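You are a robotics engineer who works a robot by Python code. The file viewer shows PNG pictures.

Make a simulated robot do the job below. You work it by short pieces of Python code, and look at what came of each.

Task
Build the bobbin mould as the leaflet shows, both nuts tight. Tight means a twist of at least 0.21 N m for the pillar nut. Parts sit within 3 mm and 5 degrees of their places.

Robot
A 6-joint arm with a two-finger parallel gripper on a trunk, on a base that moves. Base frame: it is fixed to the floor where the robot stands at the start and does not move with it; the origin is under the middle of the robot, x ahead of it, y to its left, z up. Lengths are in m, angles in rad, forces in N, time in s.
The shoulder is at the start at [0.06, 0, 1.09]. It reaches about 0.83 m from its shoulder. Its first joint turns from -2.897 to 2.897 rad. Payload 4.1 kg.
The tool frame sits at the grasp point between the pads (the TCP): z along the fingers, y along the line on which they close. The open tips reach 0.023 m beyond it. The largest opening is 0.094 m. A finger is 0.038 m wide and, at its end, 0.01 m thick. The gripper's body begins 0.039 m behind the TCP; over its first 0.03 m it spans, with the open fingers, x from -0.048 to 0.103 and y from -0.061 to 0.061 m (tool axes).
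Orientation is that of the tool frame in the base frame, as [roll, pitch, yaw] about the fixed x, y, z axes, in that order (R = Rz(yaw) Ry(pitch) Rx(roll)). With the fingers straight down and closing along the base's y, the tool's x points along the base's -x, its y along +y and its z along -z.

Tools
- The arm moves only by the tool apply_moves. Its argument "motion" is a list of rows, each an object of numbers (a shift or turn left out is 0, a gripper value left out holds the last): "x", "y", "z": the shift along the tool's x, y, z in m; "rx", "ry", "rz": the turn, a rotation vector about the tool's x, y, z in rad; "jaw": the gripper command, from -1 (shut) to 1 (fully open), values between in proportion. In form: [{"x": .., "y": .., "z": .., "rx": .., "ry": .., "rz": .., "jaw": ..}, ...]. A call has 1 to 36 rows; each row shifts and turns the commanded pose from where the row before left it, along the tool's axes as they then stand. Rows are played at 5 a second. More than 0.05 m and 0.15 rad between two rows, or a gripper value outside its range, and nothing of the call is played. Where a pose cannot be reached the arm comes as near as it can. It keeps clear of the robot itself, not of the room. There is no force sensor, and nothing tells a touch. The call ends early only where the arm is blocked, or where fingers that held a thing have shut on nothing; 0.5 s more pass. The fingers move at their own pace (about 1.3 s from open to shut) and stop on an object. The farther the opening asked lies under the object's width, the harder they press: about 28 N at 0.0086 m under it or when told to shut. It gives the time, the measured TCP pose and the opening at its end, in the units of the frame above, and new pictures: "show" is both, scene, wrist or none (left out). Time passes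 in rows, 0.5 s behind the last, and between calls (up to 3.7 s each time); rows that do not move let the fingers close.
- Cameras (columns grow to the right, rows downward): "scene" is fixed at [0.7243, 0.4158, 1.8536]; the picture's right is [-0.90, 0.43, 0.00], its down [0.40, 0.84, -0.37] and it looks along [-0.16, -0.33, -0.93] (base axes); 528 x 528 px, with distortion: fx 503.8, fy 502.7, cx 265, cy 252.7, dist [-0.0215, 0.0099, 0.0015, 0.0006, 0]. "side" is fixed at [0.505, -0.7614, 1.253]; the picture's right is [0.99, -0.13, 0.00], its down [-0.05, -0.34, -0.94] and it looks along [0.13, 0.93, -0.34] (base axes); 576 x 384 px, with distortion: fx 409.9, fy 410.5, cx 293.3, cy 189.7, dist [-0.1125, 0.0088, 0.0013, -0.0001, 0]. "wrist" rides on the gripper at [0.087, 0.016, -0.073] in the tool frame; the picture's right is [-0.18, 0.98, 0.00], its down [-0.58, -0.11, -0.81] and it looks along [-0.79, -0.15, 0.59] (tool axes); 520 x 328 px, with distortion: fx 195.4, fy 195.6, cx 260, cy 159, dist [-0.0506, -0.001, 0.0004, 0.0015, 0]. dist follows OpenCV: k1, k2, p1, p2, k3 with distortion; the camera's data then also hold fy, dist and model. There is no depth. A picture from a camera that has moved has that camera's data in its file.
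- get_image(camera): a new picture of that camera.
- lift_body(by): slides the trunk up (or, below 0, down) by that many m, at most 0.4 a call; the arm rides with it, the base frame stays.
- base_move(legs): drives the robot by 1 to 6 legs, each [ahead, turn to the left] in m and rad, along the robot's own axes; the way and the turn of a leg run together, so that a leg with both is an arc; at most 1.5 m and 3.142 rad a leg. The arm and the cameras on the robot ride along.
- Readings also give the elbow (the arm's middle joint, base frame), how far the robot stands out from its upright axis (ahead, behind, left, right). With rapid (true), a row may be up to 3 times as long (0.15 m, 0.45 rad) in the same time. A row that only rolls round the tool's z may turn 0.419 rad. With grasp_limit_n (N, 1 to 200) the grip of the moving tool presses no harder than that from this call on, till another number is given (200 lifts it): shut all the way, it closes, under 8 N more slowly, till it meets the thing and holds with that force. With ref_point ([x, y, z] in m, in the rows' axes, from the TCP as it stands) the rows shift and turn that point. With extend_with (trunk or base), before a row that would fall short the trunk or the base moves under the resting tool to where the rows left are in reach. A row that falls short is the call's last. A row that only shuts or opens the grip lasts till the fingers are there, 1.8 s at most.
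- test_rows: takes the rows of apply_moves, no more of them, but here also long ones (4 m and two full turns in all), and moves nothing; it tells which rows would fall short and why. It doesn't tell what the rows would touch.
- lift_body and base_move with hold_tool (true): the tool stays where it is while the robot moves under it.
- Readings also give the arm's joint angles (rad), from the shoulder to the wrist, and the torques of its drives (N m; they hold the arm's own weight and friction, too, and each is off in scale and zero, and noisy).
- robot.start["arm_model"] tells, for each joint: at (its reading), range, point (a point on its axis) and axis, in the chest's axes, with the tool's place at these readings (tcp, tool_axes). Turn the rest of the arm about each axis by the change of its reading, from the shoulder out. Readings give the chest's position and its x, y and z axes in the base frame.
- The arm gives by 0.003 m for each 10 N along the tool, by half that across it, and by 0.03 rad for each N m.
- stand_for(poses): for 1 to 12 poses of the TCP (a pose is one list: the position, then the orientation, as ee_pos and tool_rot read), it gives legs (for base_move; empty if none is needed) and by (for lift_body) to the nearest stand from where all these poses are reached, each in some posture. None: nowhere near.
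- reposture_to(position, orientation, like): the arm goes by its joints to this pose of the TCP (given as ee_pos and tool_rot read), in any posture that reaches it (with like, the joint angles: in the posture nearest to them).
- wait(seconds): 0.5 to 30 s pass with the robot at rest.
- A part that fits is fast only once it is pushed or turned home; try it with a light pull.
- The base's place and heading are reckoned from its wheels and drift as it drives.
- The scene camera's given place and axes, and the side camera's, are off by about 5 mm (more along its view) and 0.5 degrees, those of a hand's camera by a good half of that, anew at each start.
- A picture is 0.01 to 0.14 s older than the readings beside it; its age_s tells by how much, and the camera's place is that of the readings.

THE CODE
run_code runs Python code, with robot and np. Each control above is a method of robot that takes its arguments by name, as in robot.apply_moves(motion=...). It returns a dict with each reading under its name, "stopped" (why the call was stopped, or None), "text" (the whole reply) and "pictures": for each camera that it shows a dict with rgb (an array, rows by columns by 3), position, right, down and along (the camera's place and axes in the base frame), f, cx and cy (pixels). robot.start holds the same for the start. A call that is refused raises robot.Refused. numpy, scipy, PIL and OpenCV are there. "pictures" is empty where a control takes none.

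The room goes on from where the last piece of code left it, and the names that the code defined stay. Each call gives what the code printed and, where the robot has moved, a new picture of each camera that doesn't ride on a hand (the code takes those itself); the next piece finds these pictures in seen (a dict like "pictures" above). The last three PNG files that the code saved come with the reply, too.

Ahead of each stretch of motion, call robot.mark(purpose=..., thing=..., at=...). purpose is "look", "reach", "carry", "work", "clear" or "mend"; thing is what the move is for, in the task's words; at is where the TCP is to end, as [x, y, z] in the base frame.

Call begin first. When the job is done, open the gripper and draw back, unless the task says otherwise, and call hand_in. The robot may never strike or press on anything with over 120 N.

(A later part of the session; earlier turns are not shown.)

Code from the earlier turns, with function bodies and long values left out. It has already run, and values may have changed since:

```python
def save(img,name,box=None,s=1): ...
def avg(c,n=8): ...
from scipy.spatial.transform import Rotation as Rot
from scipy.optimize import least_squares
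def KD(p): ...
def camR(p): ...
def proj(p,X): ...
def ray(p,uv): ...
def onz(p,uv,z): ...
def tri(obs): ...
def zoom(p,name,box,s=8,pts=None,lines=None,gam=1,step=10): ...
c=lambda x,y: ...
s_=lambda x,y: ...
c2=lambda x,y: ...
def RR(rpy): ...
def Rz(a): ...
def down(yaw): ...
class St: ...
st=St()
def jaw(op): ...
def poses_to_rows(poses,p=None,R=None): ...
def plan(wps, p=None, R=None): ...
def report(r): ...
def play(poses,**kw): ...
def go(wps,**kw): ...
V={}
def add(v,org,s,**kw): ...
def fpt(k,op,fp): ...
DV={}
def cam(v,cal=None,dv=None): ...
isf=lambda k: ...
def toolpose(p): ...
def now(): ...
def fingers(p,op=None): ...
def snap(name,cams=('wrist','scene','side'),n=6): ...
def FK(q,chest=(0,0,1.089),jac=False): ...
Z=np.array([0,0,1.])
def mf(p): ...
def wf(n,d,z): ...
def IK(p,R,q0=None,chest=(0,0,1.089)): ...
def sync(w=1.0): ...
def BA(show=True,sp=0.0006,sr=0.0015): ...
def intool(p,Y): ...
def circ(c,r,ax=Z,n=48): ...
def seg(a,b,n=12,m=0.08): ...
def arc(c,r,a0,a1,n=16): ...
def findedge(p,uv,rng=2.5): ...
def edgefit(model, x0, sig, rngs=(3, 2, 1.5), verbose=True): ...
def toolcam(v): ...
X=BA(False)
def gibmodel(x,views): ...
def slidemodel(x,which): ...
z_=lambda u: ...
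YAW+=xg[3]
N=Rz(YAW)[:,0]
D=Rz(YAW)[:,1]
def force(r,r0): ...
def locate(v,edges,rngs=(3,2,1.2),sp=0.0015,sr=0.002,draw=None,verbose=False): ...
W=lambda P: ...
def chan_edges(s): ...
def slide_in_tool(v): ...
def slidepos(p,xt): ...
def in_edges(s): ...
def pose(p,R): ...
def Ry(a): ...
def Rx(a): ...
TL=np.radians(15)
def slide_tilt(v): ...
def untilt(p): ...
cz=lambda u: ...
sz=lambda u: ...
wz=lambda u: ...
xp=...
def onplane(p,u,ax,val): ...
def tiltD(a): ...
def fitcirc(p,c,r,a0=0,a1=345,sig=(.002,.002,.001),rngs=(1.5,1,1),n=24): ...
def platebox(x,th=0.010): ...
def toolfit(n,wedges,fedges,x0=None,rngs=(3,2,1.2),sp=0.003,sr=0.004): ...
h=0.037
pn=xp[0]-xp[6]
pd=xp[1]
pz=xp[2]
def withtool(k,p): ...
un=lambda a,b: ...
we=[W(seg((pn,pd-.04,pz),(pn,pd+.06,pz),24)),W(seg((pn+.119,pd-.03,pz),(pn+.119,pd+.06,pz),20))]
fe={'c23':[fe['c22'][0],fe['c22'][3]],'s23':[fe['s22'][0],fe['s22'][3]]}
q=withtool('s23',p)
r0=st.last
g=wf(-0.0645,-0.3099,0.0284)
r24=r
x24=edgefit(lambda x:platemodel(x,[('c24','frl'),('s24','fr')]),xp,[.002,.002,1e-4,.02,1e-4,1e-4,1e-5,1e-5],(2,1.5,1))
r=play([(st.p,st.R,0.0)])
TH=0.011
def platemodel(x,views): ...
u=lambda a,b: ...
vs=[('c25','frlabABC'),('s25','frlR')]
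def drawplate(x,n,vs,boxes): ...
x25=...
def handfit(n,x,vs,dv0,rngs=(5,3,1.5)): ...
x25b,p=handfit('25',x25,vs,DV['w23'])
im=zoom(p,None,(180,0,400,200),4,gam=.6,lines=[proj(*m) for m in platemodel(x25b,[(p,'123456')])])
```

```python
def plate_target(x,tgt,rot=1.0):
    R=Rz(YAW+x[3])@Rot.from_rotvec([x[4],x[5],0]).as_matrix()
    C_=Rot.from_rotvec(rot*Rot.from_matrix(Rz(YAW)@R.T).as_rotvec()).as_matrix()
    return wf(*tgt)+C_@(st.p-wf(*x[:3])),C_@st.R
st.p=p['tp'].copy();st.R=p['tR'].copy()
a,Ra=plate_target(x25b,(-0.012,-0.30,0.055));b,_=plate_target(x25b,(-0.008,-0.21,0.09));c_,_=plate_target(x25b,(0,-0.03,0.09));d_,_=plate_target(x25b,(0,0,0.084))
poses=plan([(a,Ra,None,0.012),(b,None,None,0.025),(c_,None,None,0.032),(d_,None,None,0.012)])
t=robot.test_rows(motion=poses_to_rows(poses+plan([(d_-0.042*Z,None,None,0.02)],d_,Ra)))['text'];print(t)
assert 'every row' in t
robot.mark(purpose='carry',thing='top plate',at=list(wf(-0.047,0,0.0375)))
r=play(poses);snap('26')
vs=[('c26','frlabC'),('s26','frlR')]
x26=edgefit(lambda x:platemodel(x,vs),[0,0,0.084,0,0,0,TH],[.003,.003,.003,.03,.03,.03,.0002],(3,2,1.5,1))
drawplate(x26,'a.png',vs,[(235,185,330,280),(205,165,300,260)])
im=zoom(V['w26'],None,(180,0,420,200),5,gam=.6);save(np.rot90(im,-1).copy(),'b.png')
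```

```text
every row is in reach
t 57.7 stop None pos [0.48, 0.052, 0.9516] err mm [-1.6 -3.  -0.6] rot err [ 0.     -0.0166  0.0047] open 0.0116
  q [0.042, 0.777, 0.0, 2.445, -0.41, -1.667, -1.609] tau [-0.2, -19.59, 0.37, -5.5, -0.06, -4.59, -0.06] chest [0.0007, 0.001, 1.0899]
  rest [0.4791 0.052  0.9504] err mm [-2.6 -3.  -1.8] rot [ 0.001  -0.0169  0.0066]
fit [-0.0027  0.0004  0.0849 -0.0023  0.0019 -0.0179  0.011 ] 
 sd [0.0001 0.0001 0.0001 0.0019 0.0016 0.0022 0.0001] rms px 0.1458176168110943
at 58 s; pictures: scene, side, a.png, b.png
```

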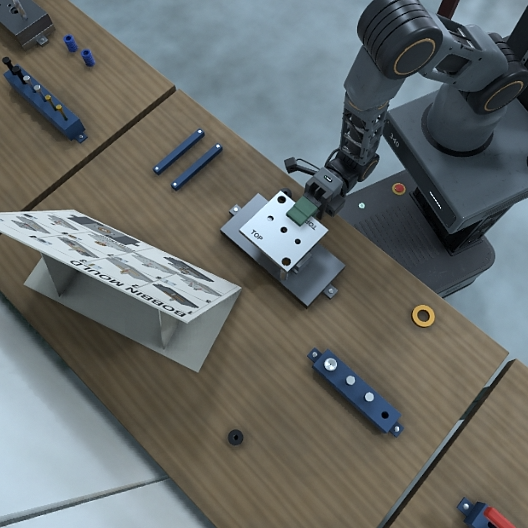

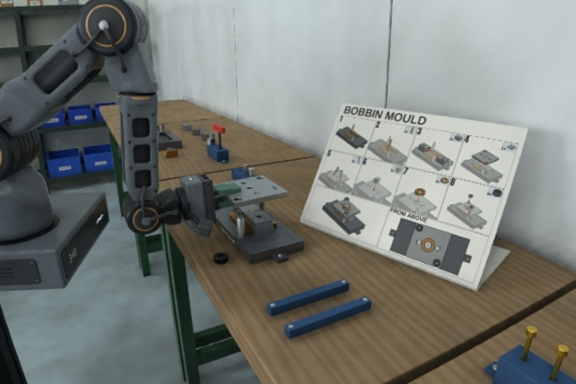

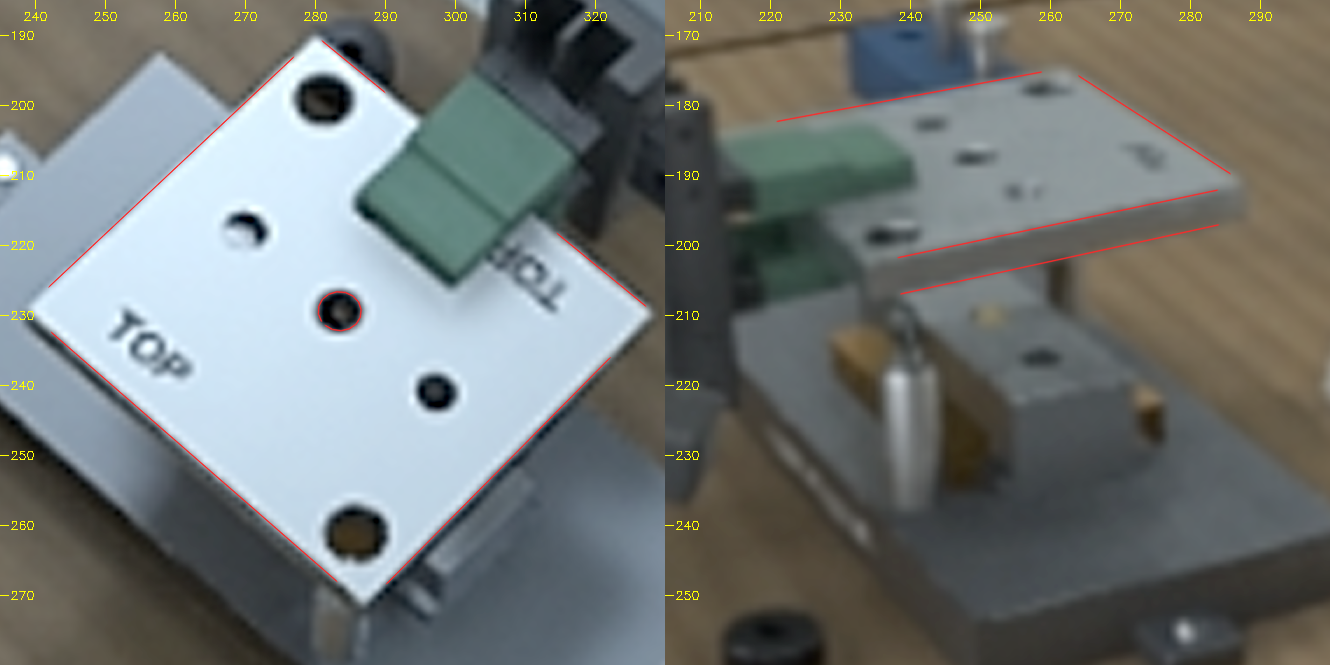

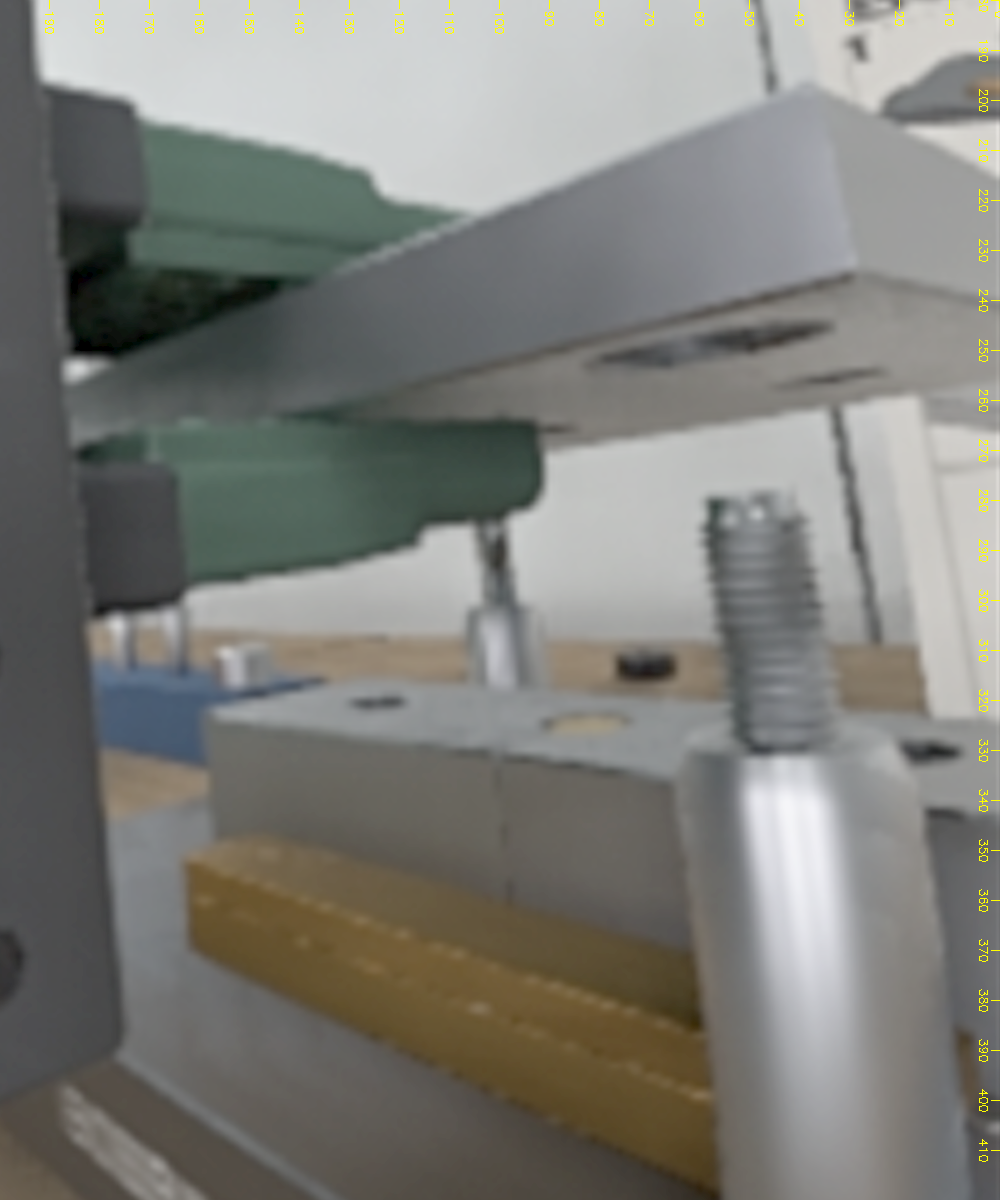

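```python
def resync_plate(x):
    R=Rz(YAW+x[3])@Rot.from_rotvec([x[4],x[5],0]).as_matrix();st.p=wf(*x[:3])+R@np.array([-0.0472,0.0006,-0.005]);st.R=R@RPT.T
RPT=cam('w25')['tR'].T@Rz(YAW+x25b[3])@Rot.from_rotvec([x25b[4],x25b[5],0]).as_matrix()
resync_plate(x26)
a,Ra=plate_target(x26,(0,0,0.078));b,_=plate_target(x26,(0,0,0.057));r0=st.last
r=go([(a,Ra,None,0.005),(b,None,None,0.006)]);force(r,r0);snap('27')
x27=edgefit(lambda x:platemodel(x,vs),[0,0,0.057,0,0,0,TH],[.003,.003,.003,.03,.03,.03,.0002],(3,2,1.5,1))
drawplate(x27,'a.png',vs,[(235,185,330,280),(205,165,300,260)])
im=zoom(V['w27'],None,(180,0,380,200),5,gam=.6);save(np.rot90(im,-1).copy(),'b.png')
```

```text
t 60.0 stop None pos [0.4827, 0.0532, 0.926] err mm [ 1.1 -1.6  0.6] rot err [-0.0053 -0.0026  0.0076] open 0.0116
  q [0.04, 0.871, 0.0, 2.393, -0.408, -1.691, -1.627] tau [-0.04, -21.2, 0.47, -4.22, -0.05, -4.46, 0.03] chest [0.0008, 0.0011, 1.0899]
  push (n,d,z) N [-3.1  0.1 -0.1] dtau [ 0.16 -1.61  0.1   1.28  0.01  0.13  0.09]
  rest [0.4831 0.0528 0.9254] err mm [ 1.5 -2.  -0. ] rot [-0.0048 -0.0049  0.0057]
fit [-0.0034 -0.007   0.0569 -0.0061 -0.0568  0.0548  0.011 ] 
 sd [0.0002 0.0001 0.0002 0.0037 0.0031 0.0043 0.0002] rms px 0.28028188951596966
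at 60 s; pictures: scene, side, a.png, b.png
```

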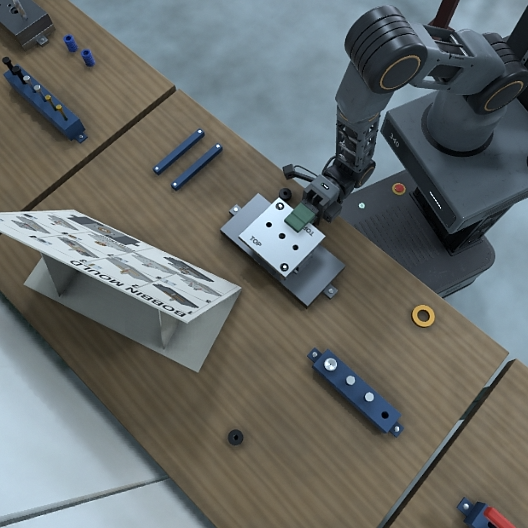

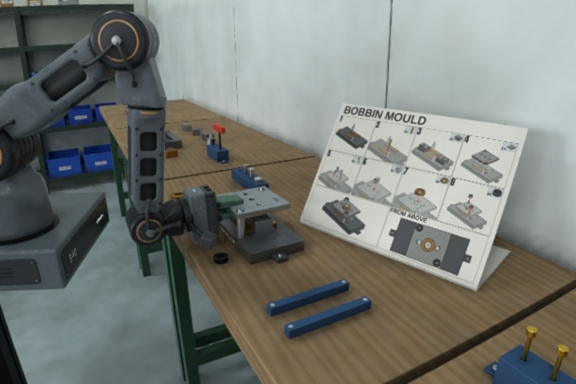

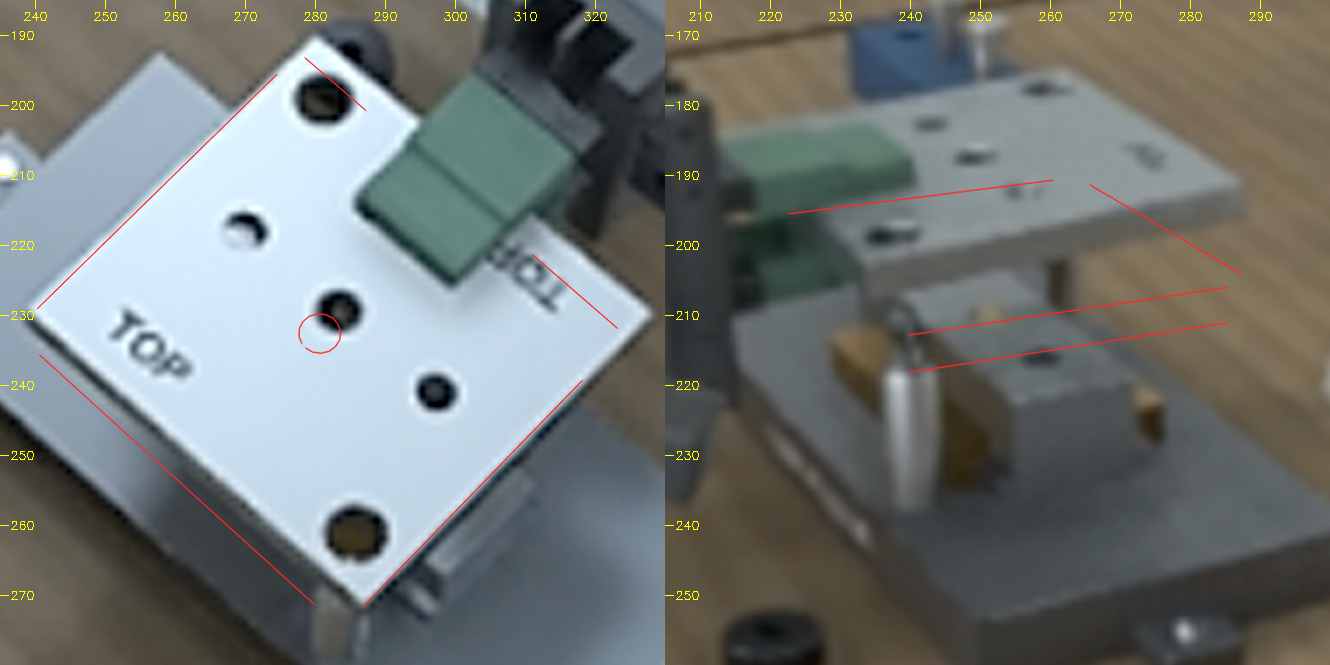

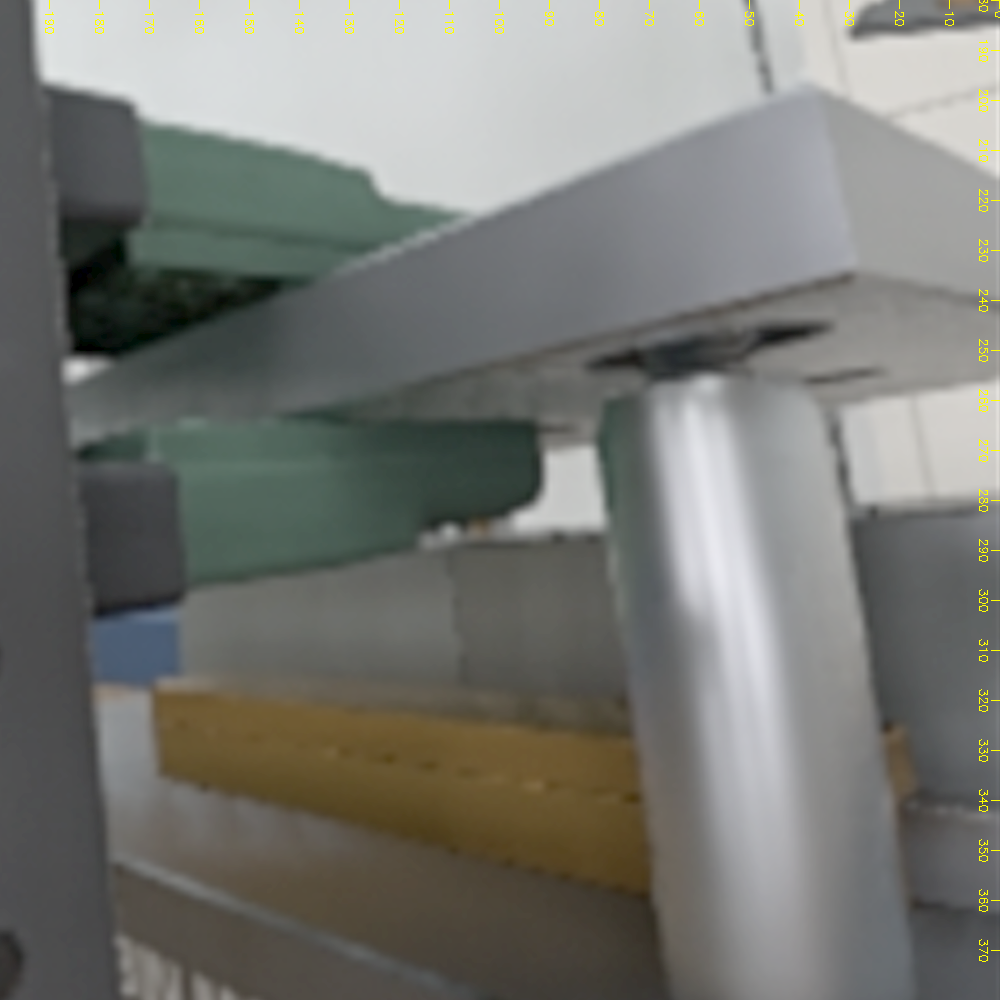

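```python
def platefit(n,z,draw='a.png'):
    vs=[('c'+n,'frlabC'),('s'+n,'frl')]
    x=edgefit(lambda x:platemodel(x,vs),[0,0,z,0,0,0,TH],[.003,.003,.003,.03,.03,.03,.0002],(3,2,1.5,1))
    drawplate(x,draw,vs,[(235,185,330,280),(205,165,300,260)]);return x
x27=platefit('27',0.057)
# pillars in the same fixed cameras
c21=cam('c21')
print(fitcirc(c21,(-.046,-.048,.042),.0075,90,290),fitcirc(c21,(.046,.048,.042),.0075,90,290))
```

```text
fit [ 0.0006 -0.0006  0.0585 -0.0026 -0.0001 -0.0059  0.011 ] 
 sd [0.0001 0.0001 0.0001 0.002  0.0017 0.0025 0.0002] rms px 0.15308885027509908
[-46.55 -48.75   7.23] [45.6  47.39  7.57]
at 60 s; pictures: a.png
```

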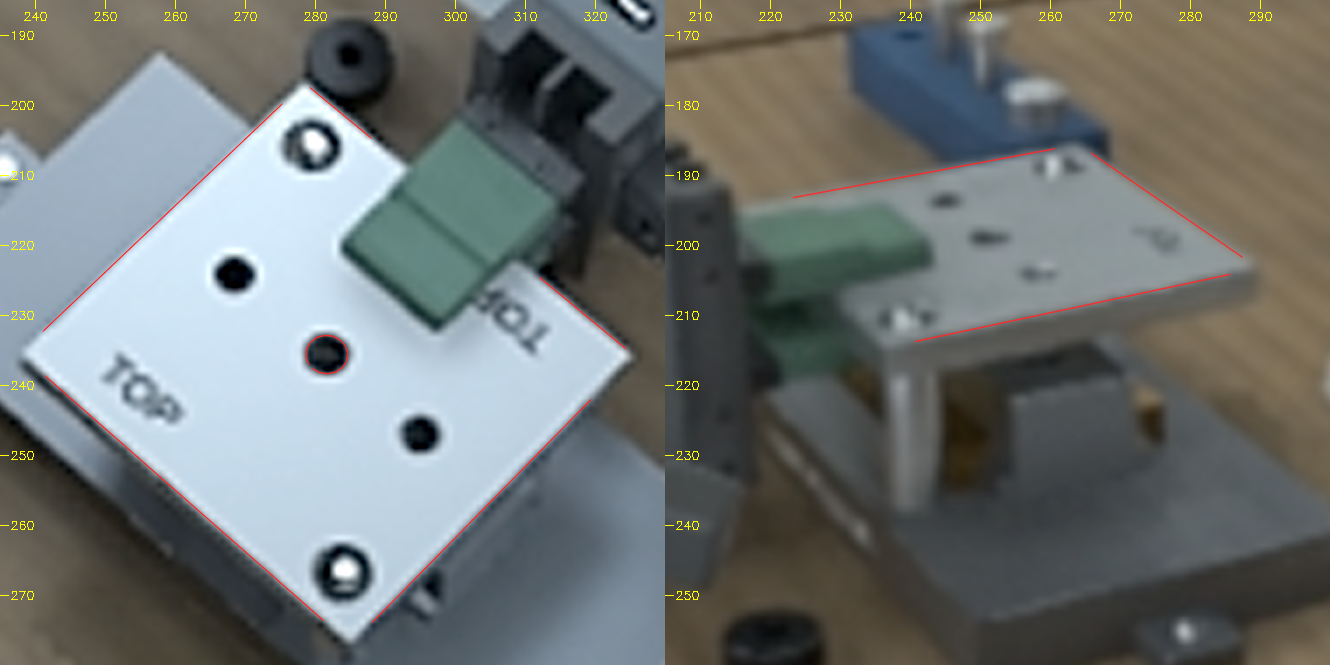

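```python
resync_plate(x27)
a,Ra=plate_target(x27,(0,-0.0003,0.055),0.7);r0=st.last
robot.mark(purpose='work',thing='top plate',at=list(a-0.0135*Z))
r=go([(a,Ra,None,0.004),(a-0.006*Z,None,None,0.002)]);F=force(r,r0);snap('28');x28=platefit('28',0.05)
if x28[2]<0.0508:
    r=go([(st.p-(x28[2]-0.0415)*Z,None,None,0.003)]);F=force(r,r0);snap('29');x29=platefit('29',0.043)
    im=zoom(V['w29'],None,(180,0,380,200),5,gam=.6);save(np.rot90(im,-1).copy(),'b.png')
```

```text
t 61.1 stop None pos [0.4827, 0.0545, 0.9172] err mm [ 1.  -0.  -0.2] rot err [-0.0095  0.0031  0.0084] open 0.0116
  q [0.042, 0.901, 0.0, 2.379, -0.414, -1.7, -1.635] tau [0.21, -20.32, -0.07, -4.12, 0.3, -4.43, -0.05] chest [0.0001, 0.0018, 1.0905]
  push (n,d,z) N [-0.5 -1.4 -0.5] dtau [ 0.25  0.88 -0.54  0.1   0.35  0.03 -0.08]
  rest [0.4823 0.0531 0.9164] err mm [ 0.6 -1.4 -1. ] rot [-0.0074  0.0035  0.0097]
fit [ 0.0001 -0.0001  0.0498 -0.0002  0.0006 -0.0016  0.011 ] 
 sd [0.0001 0.0001 0.0001 0.0021 0.0016 0.0025 0.0002] rms px 0.1590422143798682
t 61.8 stop None pos [0.482, 0.0532, 0.9124] err mm [ 0.3 -1.3  3.3] rot err [ 0.003  -0.0018  0.0124] open 0.0116
  q [0.042, 0.929, 0.0, 2.363, -0.417, -1.721, -1.632] tau [0.5, -16.82, 0.02, -3.15, 0.78, -2.71, -0.23] chest [-0.0004, 0.0018, 1.0907]
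  push (n,d,z) N [  0.7  -3.1 -10.4] dtau [ 0.54  4.38 -0.45  1.07  0.83  1.75 -0.26]
  rest [0.4813 0.0521 0.9103] err mm [-0.4 -2.4  1.2] rot [ 0.0043 -0.0046  0.0084]
fit [-0.0001 -0.0002  0.0445  0.0027  0.0069 -0.0101  0.011 ] 
 sd [0.0001 0.0001 0.0001 0.002  0.0016 0.0025 0.0002] rms px 0.14007857951036604
at 62 s; pictures: scene, side, a.png, b.png
```

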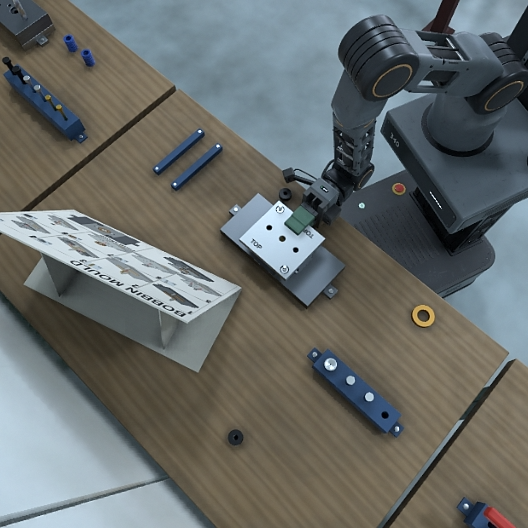

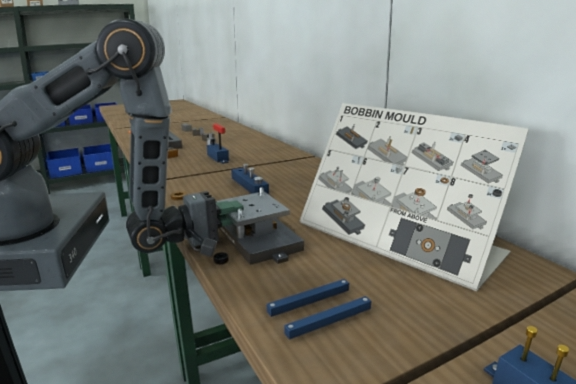

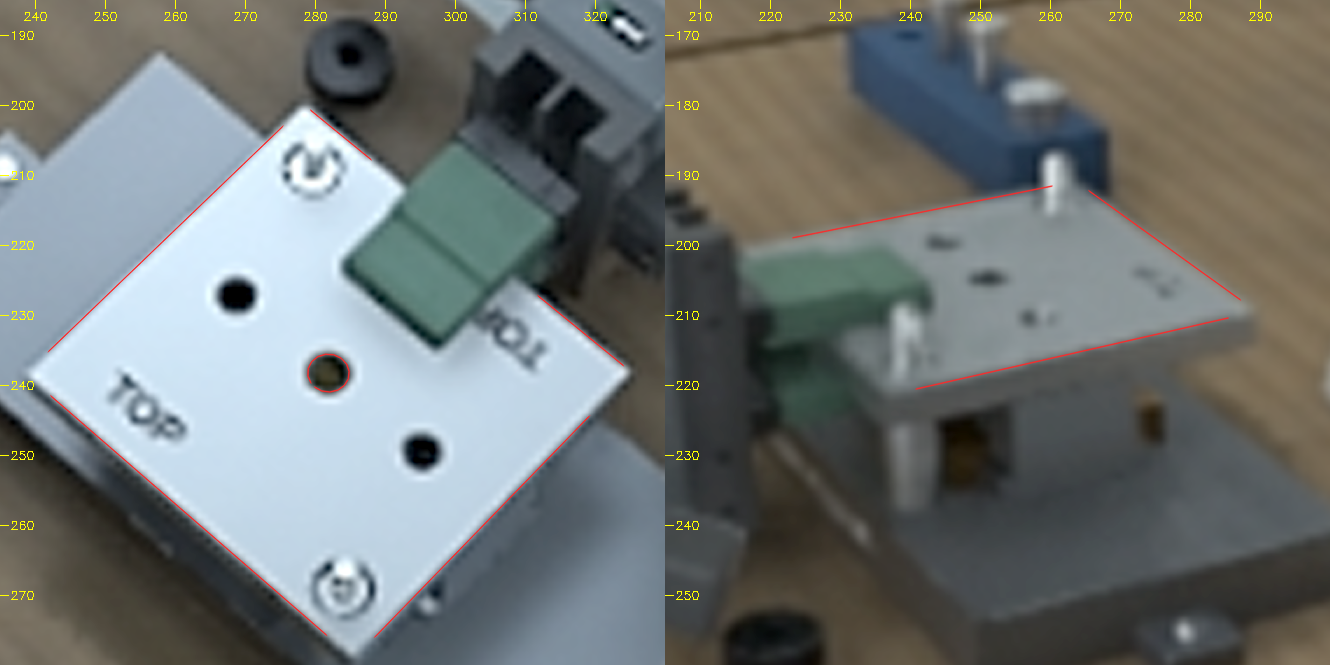

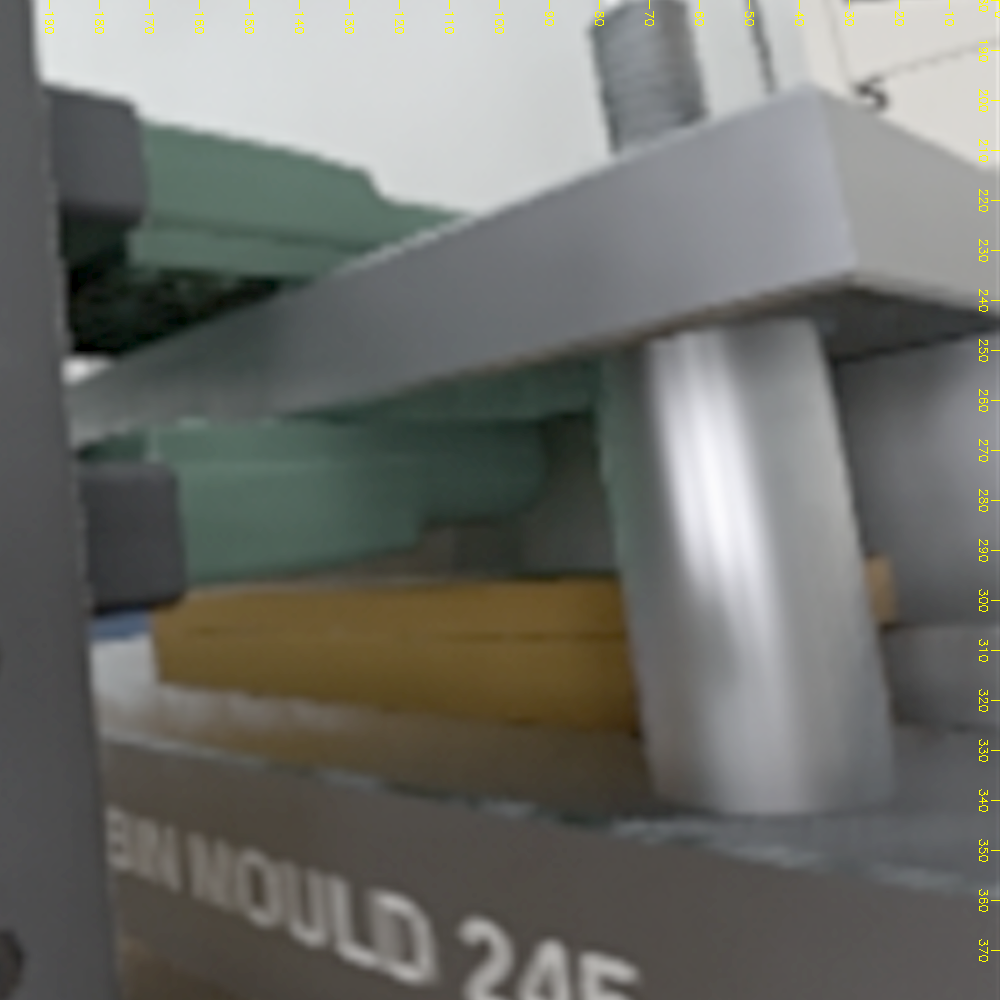

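```python
robot.mark(purpose='clear',thing='top plate',at=list(wf(-0.10,0.03,0.12)))
a=st.p-0.044*N
r=play([(st.p,st.R,0.020)]+plan([(a,None,None,0.012),(wf(-0.098,0.004,0.06),None,None,0.025),(wf(-0.085,0.04,0.115),tiltD(0.12)@st.R,0.032,0.035)]))
print(r['text'])
snap('30');x30=platefit('30',0.043)
RPN=down(YAW)@Ry(-TL)
c30=cam('c30');print(fitcirc(c30,mf(X['p1']),.008),fitcirc(c30,mf(X['p2']),.008),fitcirc(c30,mf(X['bush']),.0125))
pp=X['p1']+0.085*Z-0.02*N-0.02*D
q0=np.array(r['joint angles']);q1,e=IK(pp,RPN,[-0.7,0.8,0,1.2,0,1,0.4]);print(q1,e)
def simjoint(q0,q1):
  for t in np.linspace(0,1,11):
    a,B=FK(q0+(q1-q0)*t);pts=a+np.array([[sx*.02,sy*.03,.023] for sx in(-1,1) for sy in(-1,1)]+[[.103,.016,-.06],[.103,.016,-.09]]+[[sx*.03,sy*.048,-.04] for sx in(-1,1) for sy in(-1,1)])@B.T
    i=pts[:,2].argmin();print(round(t,1),np.round(mf(a)*1e3),'low',np.round(mf(pts[i])*1e3))
simjoint(q0,q1)
```

```text
t 65.0 stop None pos [0.435, 0.0425, 0.939] err mm [  2.8 -35.6 -49.4] rot err [ 0.0349 -0.1031  0.0096] open 0.0318
  q [0.101, 0.82, 0.0, 2.553, -0.48, -1.772, -1.684] tau [0.3, -13.21, 0.48, 0.65, -0.1, -1.25, -0.04] chest [-0.0011, -0.0001, 1.0888]
t: 65.0
ee_pos: [0.435, 0.0425, 0.939]
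tool_rot: [-1.574, -0.007, -1.202]
opening: 0.0318
joint angles: [0.101, 0.82, 0.0, 2.553, -0.48, -1.772, -1.684]
joint torques: [0.3, -13.21, 0.48, 0.65, -0.1, -1.25, -0.04]
elbow: [0.3128, -0.0249, 1.278]
out of reach, approached as far as the arm can: row 8 (row 8: joint 3 at its end (1 is at the shoulder); short by 0.026 m and 0.052 rad)
joints allow a turn about the tool's z of: [4.538, -1.222]
trunk travel left (down, up): [-0.52, 0.07]
robot x, y, heading: [0.0001, 0.0019, -0.004]
stands out: [0.463, 0.255, 0.277, 0.268]
chest position: [-0.0011, -0.0001, 1.0888]
chest axes: [[1.0, 0.0, -0.0002], [0.0, 1.0, -0.0001], [0.0002, 0.0001, 1.0]]
  rest [0.4328 0.0429 0.9363] err mm [  0.6 -35.1 -52.1] rot [ 0.0338 -0.1008  0.0101]
fit [ 0.0001 -0.0002  0.0443  0.0018  0.0073 -0.0012  0.011 ] 
 sd [0.0001 0.0001 0.0001 0.002  0.0016 0.0025 0.0002] rms px 0.156235794019563
[119.69 280.15   7.94] [119.32 324.04   7.79] [119.3  234.19  11.61]
[-0.6673  0.7036  0.      1.3974 -0.1082  0.7931  0.3681] 0.0
0.0 [-95.   6.  65.] low [-135.   35.   17.]
0.1 [-53.  15.  40.] low [-99. -11.  -5.]
0.2 [-13.  25.  21.] low [-66.   5. -20.]
0.3 [23. 39. 10.] low [ 30.  35. -32.]
0.4 [55. 57.  6.] low [ 55.  58. -37.]
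0.5 [82. 80.  9.] low [ 77.  85. -33.]
0.6 [102. 107.  19.] low [ 93. 119. -21.]
0.7 [115. 140.  36.] low [102. 157.  -2.]
0.8 [119. 178.  58.] low [105. 200.  24.]
0.9 [114. 218.  87.] low [100. 245.  56.]
1.0 [ 99. 260. 120.] low [ 86. 230.  93.]
at 65 s; pictures: scene, side, a.png
```

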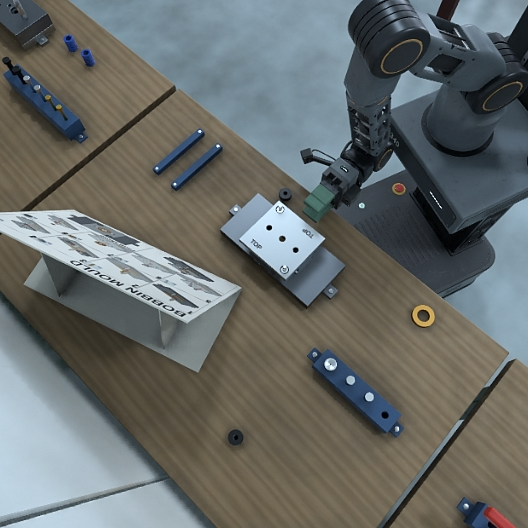

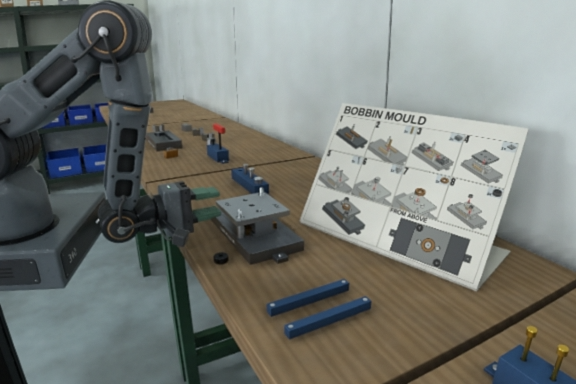

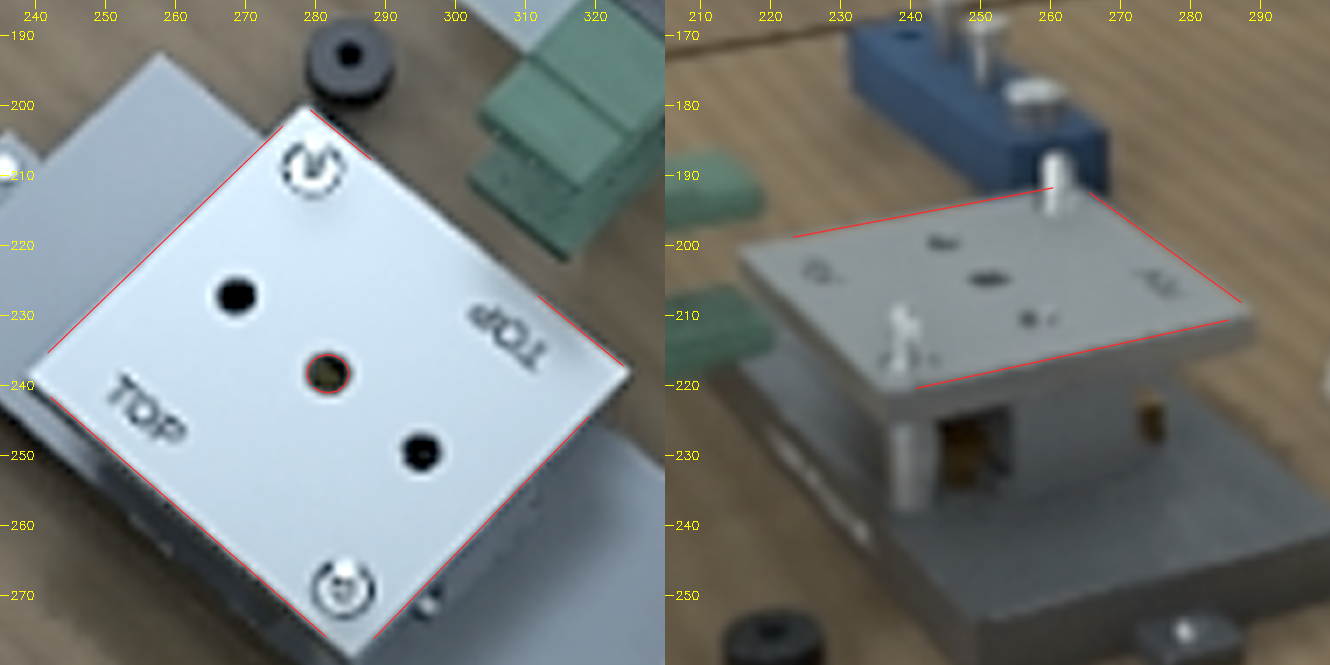

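```python
sync()
from scipy.interpolate import PchipInterpolator
PT=0.0440
P1=wf(0.1195,0.2801,0.0355);P2=wf(0.1193,0.324,0.0355);BU=wf(0.1194,0.2342,0.0185)
HT=np.array([-0.001,0,0.0147])
pp=P1-RPN@HT+0.022*Z
q1,e=IK(pp,RPN,[-0.7,0.8,0,1.2,0,1,0.4])
path=PchipInterpolator([0,0.15,0.4,0.8,1],[st.p,wf(-0.062,0.03,0.125),wf(0.01,0.12,0.15),wf(0.105,0.26,0.11),pp])
def build(n):
    out=[];q=q0.copy();qs=[]
    for t in np.linspace(0,1,n+1)[1:]:
        q=q.copy();q[4:]=(q0+(q1-q0)*min(1,t/0.9))[4:]
        def f(x):
            q[[0,1,3]]=x;return FK(q)[0]-path(t)
        q[[0,1,3]]=least_squares(f,q[[0,1,3]].copy()).x;a,B=FK(q);out.append((a,Rot.from_matrix(B).as_matrix(),None));qs.append(q.copy())
    return out,np.array(qs)
for n in range(19,30):
    poses,qs=build(n);rows=poses_to_rows(poses)
    mx=max(np.linalg.norm([w['rx'],w['ry'],w['rz']]) for w in rows)
    if mx<0.148 and np.abs(qs[:,5]).min()>0.045: break
print(n,mx);print(qs[::2])
for a,B,_ in poses[:9]:
    pts=a+np.array([[sx*.02,sy*.028,.023] for sx in(-1,1) for sy in(-1,1)])@B.T;i=pts[:,2].argmin()
    p2=a+np.array([[.103,.016,-.06],[.103,.016,-.09]]+[[sx*.03,sy*.048,-.04] for sx in(-1,1) for sy in(-1,1)])@B.T
    print(np.round(mf(pts[i])*1e3),np.round(mf(p2[p2[:,2].argmin()])*1e3))
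print(robot.test_rows(motion=rows)['text'])
```

```text
23 0.1377147073805004
[[ 0.0751  0.6932  0.      2.5841 -0.4627 -1.6503 -1.583 ]
 [ 0.003   0.4867  0.      2.5965 -0.4282 -1.4068 -1.3809]
 [-0.095   0.3694  0.      2.5578 -0.3937 -1.1633 -1.1789]
 [-0.2139  0.3026  0.      2.4813 -0.3592 -0.9198 -0.9768]
 [-0.3256  0.2827  0.      2.3768 -0.3247 -0.6763 -0.7747]
 [-0.4239  0.3077  0.      2.2459 -0.2902 -0.4328 -0.5727]
 [-0.5143  0.3762  0.      2.0798 -0.2556 -0.1893 -0.3706]
 [-0.5879  0.4721  0.      1.891  -0.2211  0.0542 -0.1686]
 [-0.6402  0.5788  0.      1.6954 -0.1866  0.2977  0.0335]
 [-0.6697  0.6826  0.      1.5111 -0.1521  0.5412  0.2356]
 [-0.6861  0.7928  0.      1.3386 -0.1227  0.7481  0.4073]
 [-0.6931  0.8435  0.      1.3053 -0.1227  0.7481  0.4073]]
[-65.  -7.  57.] [-128.  -18.   39.]
[-56.   1.  75.] [-120.   -9.   58.]
[-46.  12.  88.] [-111.    2.   73.]
[-37.  24.  94.] [-102.   14.   82.]
[-27.  40.  99.] [-93.  30.  90.]
[-16.  59. 103.] [-82.  49.  98.]
[ -5.  79. 106.] [-72.  69. 104.]
[  5.  99. 108.] [-70.   8. 108.]
[ 14. 118. 109.] [-63.  29. 108.]
would fall short: row 1, 2, 3 (row 1: joint 3 at its end (1 is at the shoulder); short by 0.019 m and 0.052 rad; another posture of the arm reaches the last pose; with extend_with the robot looks for a place from which the rows are in reach)
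at 65 s; pictures: scene, side
```

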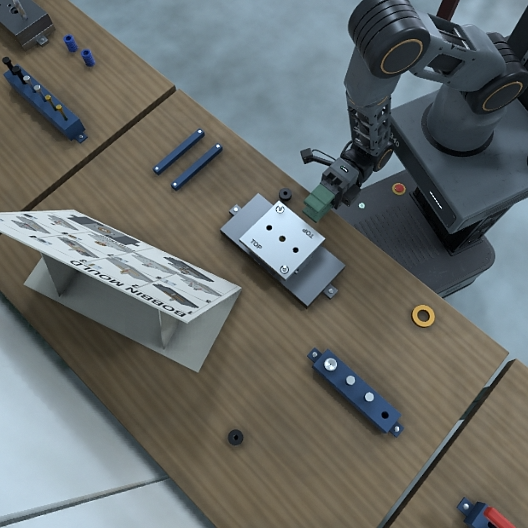

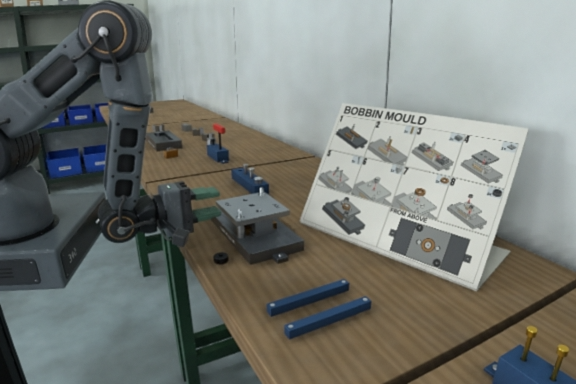

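```python
path=PchipInterpolator([0,0.15,0.4,0.8,1],[st.p,wf(-0.035,0.03,0.13),wf(0.025,0.12,0.15),wf(0.105,0.26,0.11),pp])
def build(n):
    out=[];q=q0.copy();qs=[]
    for t in np.linspace(0,1,n+1)[1:]:
        q=q.copy();q[4:]=(q0+(q1-q0)*min(1,t/0.9))[4:]
        def f(x):
            q[[0,1,3]]=x;return Rz(YAW).T@(FK(q)[0]-path(t))*[0.05,1,1]
        x0=q[[0,1,3]].copy();x0[2]=min(x0[2],2.52)
        q[[0,1,3]]=least_squares(f,x0,bounds=([-3,-3,0],[3,3,2.525]),xtol=1e-12,ftol=1e-12,gtol=1e-12).x;a,B=FK(q);out.append((a,Rot.from_matrix(B).as_matrix(),None));qs.append(q.copy())
    return out,np.array(qs)
poses,qs=build(23);rows=poses_to_rows(poses);print(qs[:4]);L=[]
for a,B,_ in [(st.p,st.R,0)]+poses[:6]:
    pts=a+np.array([[sx*.02,sy*.027,.023] for sx in(-1,1) for sy in(-1,1)])@B.T;i=pts[:,2].argmin();L.append(mf(pts[i])*1e3)
L=np.array(L);print(L.round());zc=np.interp(-60,L[:,0],L[:,2]);print('height at plate edge',zc)
t=robot.test_rows(motion=rows)['text'];print(t)
assert 'every row' in t and zc>49
robot.mark(purpose='reach',thing='first angle pin',at=list(P1-RPN@HT))
r=play(poses);snap('31');p=cam('w31')
zoom(p,'a.png',(140,20,380,180),5,gam=.7,lines=[proj(p,circ(c_,r_)) for c_,r_ in [(P1,.008),(P2,.008),(BU,.012)]])
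```

```text
[[ 0.0565  0.7108  0.      2.525  -0.4627 -1.6503 -1.583 ]
 [ 0.0222  0.6026  0.      2.525  -0.4455 -1.5285 -1.4819]
 [-0.0179  0.52    0.      2.5127 -0.4282 -1.4068 -1.3809]
 [-0.0636  0.4635  0.      2.4948 -0.411  -1.285  -1.2799]]
[[-73.  26.  37.]
 [-45.  -8.  61.]
 [-31.   0.  81.]
 [-19.  11.  95.]
 [ -8.  25. 100.]
 [  1.  42. 104.]
 [  9.  60. 106.]]
height at plate edge 48.430338234710675
every row is in reach
Traceback (most recent call last):
  File "code47", line 17, in <module>
    assert 'every row' in t and zc>49
           ^^^^^^^^^^^^^^^^^^^^^^^^^^
AssertionError
at 65 s; pictures: scene, side
```

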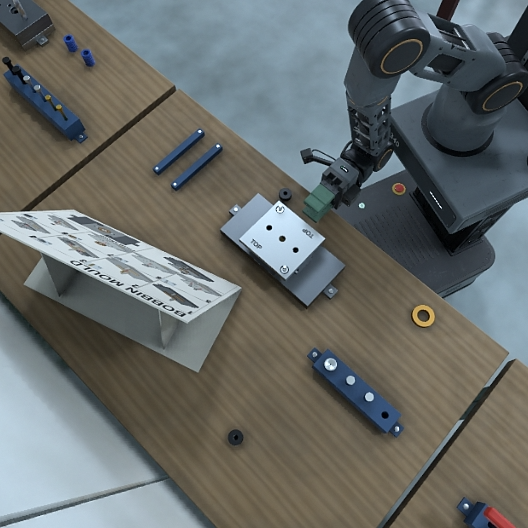

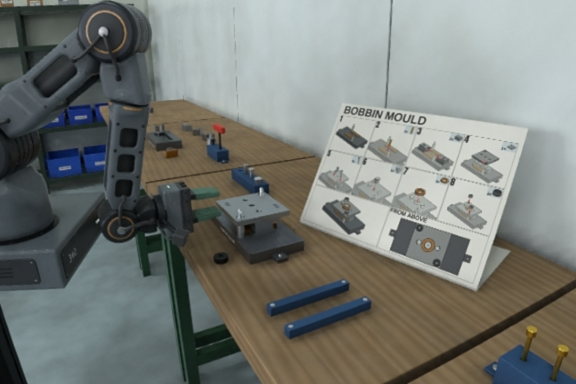

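```python
qa=q0.copy();qa[1]-=0.075;qa[3]=2.535;a,B=FK(qa);B=Rot.from_matrix(B).as_matrix()
print(np.round(mf(a+B@[0,0.027,0.023])*1e3))
poses2=plan([(a,B,None,0.05),(poses[1][0]+0.005*Z,poses[1][1],None,0.05)])+poses[2:]
t=robot.test_rows(motion=poses_to_rows(poses2))['text'];print(t,len(poses2))
assert 'every row' in t
robot.mark(purpose='reach',thing='first angle pin',at=list(P1-RPN@HT))
r=play(poses2);snap('31');p=cam('w31')
zoom(p,'a.png',(140,20,380,180),5,gam=.7,lines=[proj(p,circ(c_,r_)) for c_,r_ in [(P1,.008),(P2,.008),(BU,.012)]])
```

```text
[-56.  -3.  71.]
every row is in reach 24
t 70.1 stop None pos [0.5335, 0.3742, 0.9448] err mm [ 0.5  0.5 -0.1] rot err [ 0.0004  0.0032 -0.0025] open 0.0318
  q [-0.691, 0.846, 0.0, 1.3, -0.12, 0.75, 0.408] tau [-0.52, -19.86, 0.41, -9.2, -0.05, -0.28, 0.05] chest [-0.0011, 0.0001, 1.0888]
  rest [0.5335 0.3754 0.9466] err mm [0.6 1.7 1.7] rot [-0.0002  0.0008 -0.0045]
at 70 s; pictures: scene, side, a.png
```

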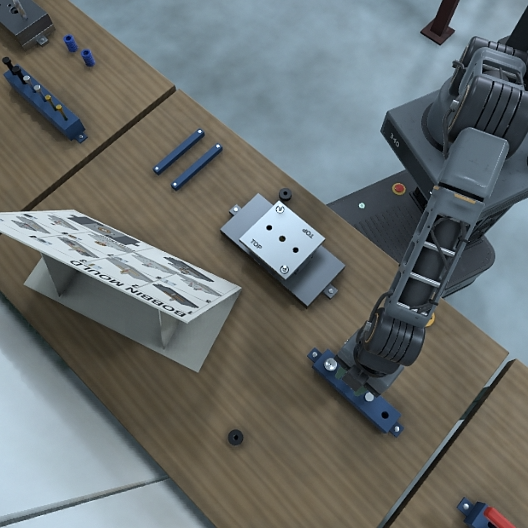

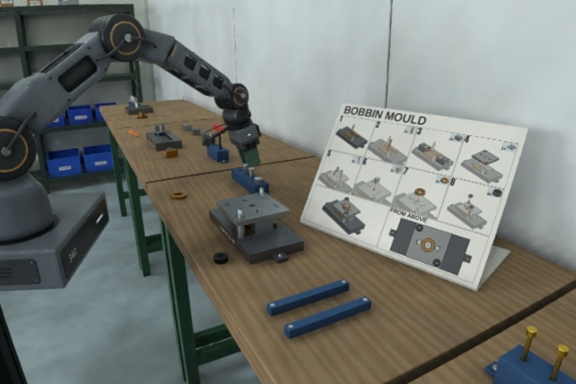

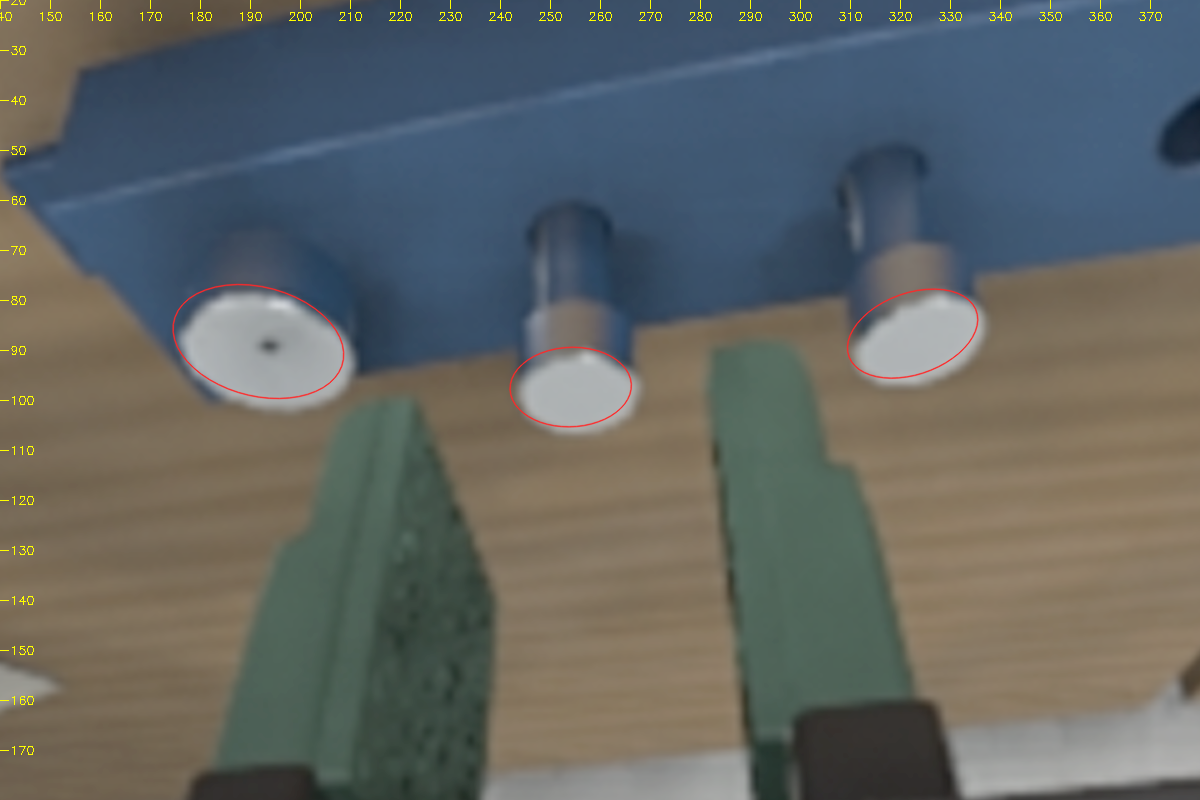

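```python
p=locate('w31',[arc(P1,.008,0,345,24),arc(P2,.008,0,345,24),arc(BU,.012,0,345,24)])
st.p=p['tp'].copy();st.R=Rot.from_matrix([st.R,p['tR']]).mean().as_matrix()
g=P1-RPN@(HT+[0,-0.0003,0])
r=play(plan([(g,RPN,None,0.011)])+[(g,RPN,None),(g,RPN,0.0)]);snap('32')
assert 0.012<r['opening']<0.018
robot.mark(purpose='carry',thing='first angle pin',at=list(wf(0,0.035,PT+0.0245)))
r=go([(g+0.012*Z,None,None,0.006),(g+0.055*Z,None,None,0.016)]);snap('33')
a=zoom(V['w32'],None,(210,30,300,150),7,gam=.7);b=zoom(V['w33'],None,(210,30,300,150),7,gam=.7)
save(np.hstack([a,b]),'a.png')
zoom(V['s33'],'b.png',(220,115,280,185),12,gam=.7)
```

```text
located w31 dv [-0.5 -1.5 -0.8  5.6  3.2 -1.3] tcp in mould [114.88 280.27  72.43]
t 72.0 stop None pos [0.5326, 0.3716, 0.9222] err mm [-0.3 -2.4 -0.7] rot err [-0.0062  0.0038  0.0069] open 0.0148
  q [-0.691, 0.885, 0.0, 1.306, -0.127, 0.714, 0.405] tau [-0.2, -20.11, -0.01, -8.74, 0.05, -0.23, -0.03] chest [-0.0012, -0.0, 1.0888]
  rest [0.5322 0.3726 0.9225] err mm [-0.6 -1.3 -0.4] rot [-0.0075  0.0043  0.0065]
t 73.5 stop None pos [0.5332, 0.3744, 0.9783] err mm [0.3 0.4 0.4] rot err [-0.0062  0.0038  0.0069] open 0.0148
  q [-0.693, 0.799, 0.0, 1.278, -0.113, 0.827, 0.387] tau [-0.24, -19.53, 0.37, -9.59, -0.05, -0.38, 0.01] chest [-0.0011, -0.0, 1.0887]
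  rest [0.5335 0.3741 0.9791] err mm [0.7 0.2 1.2] rot [-0.0077  0.0046  0.0045]
at 73 s; pictures: scene, side, a.png, b.png
```

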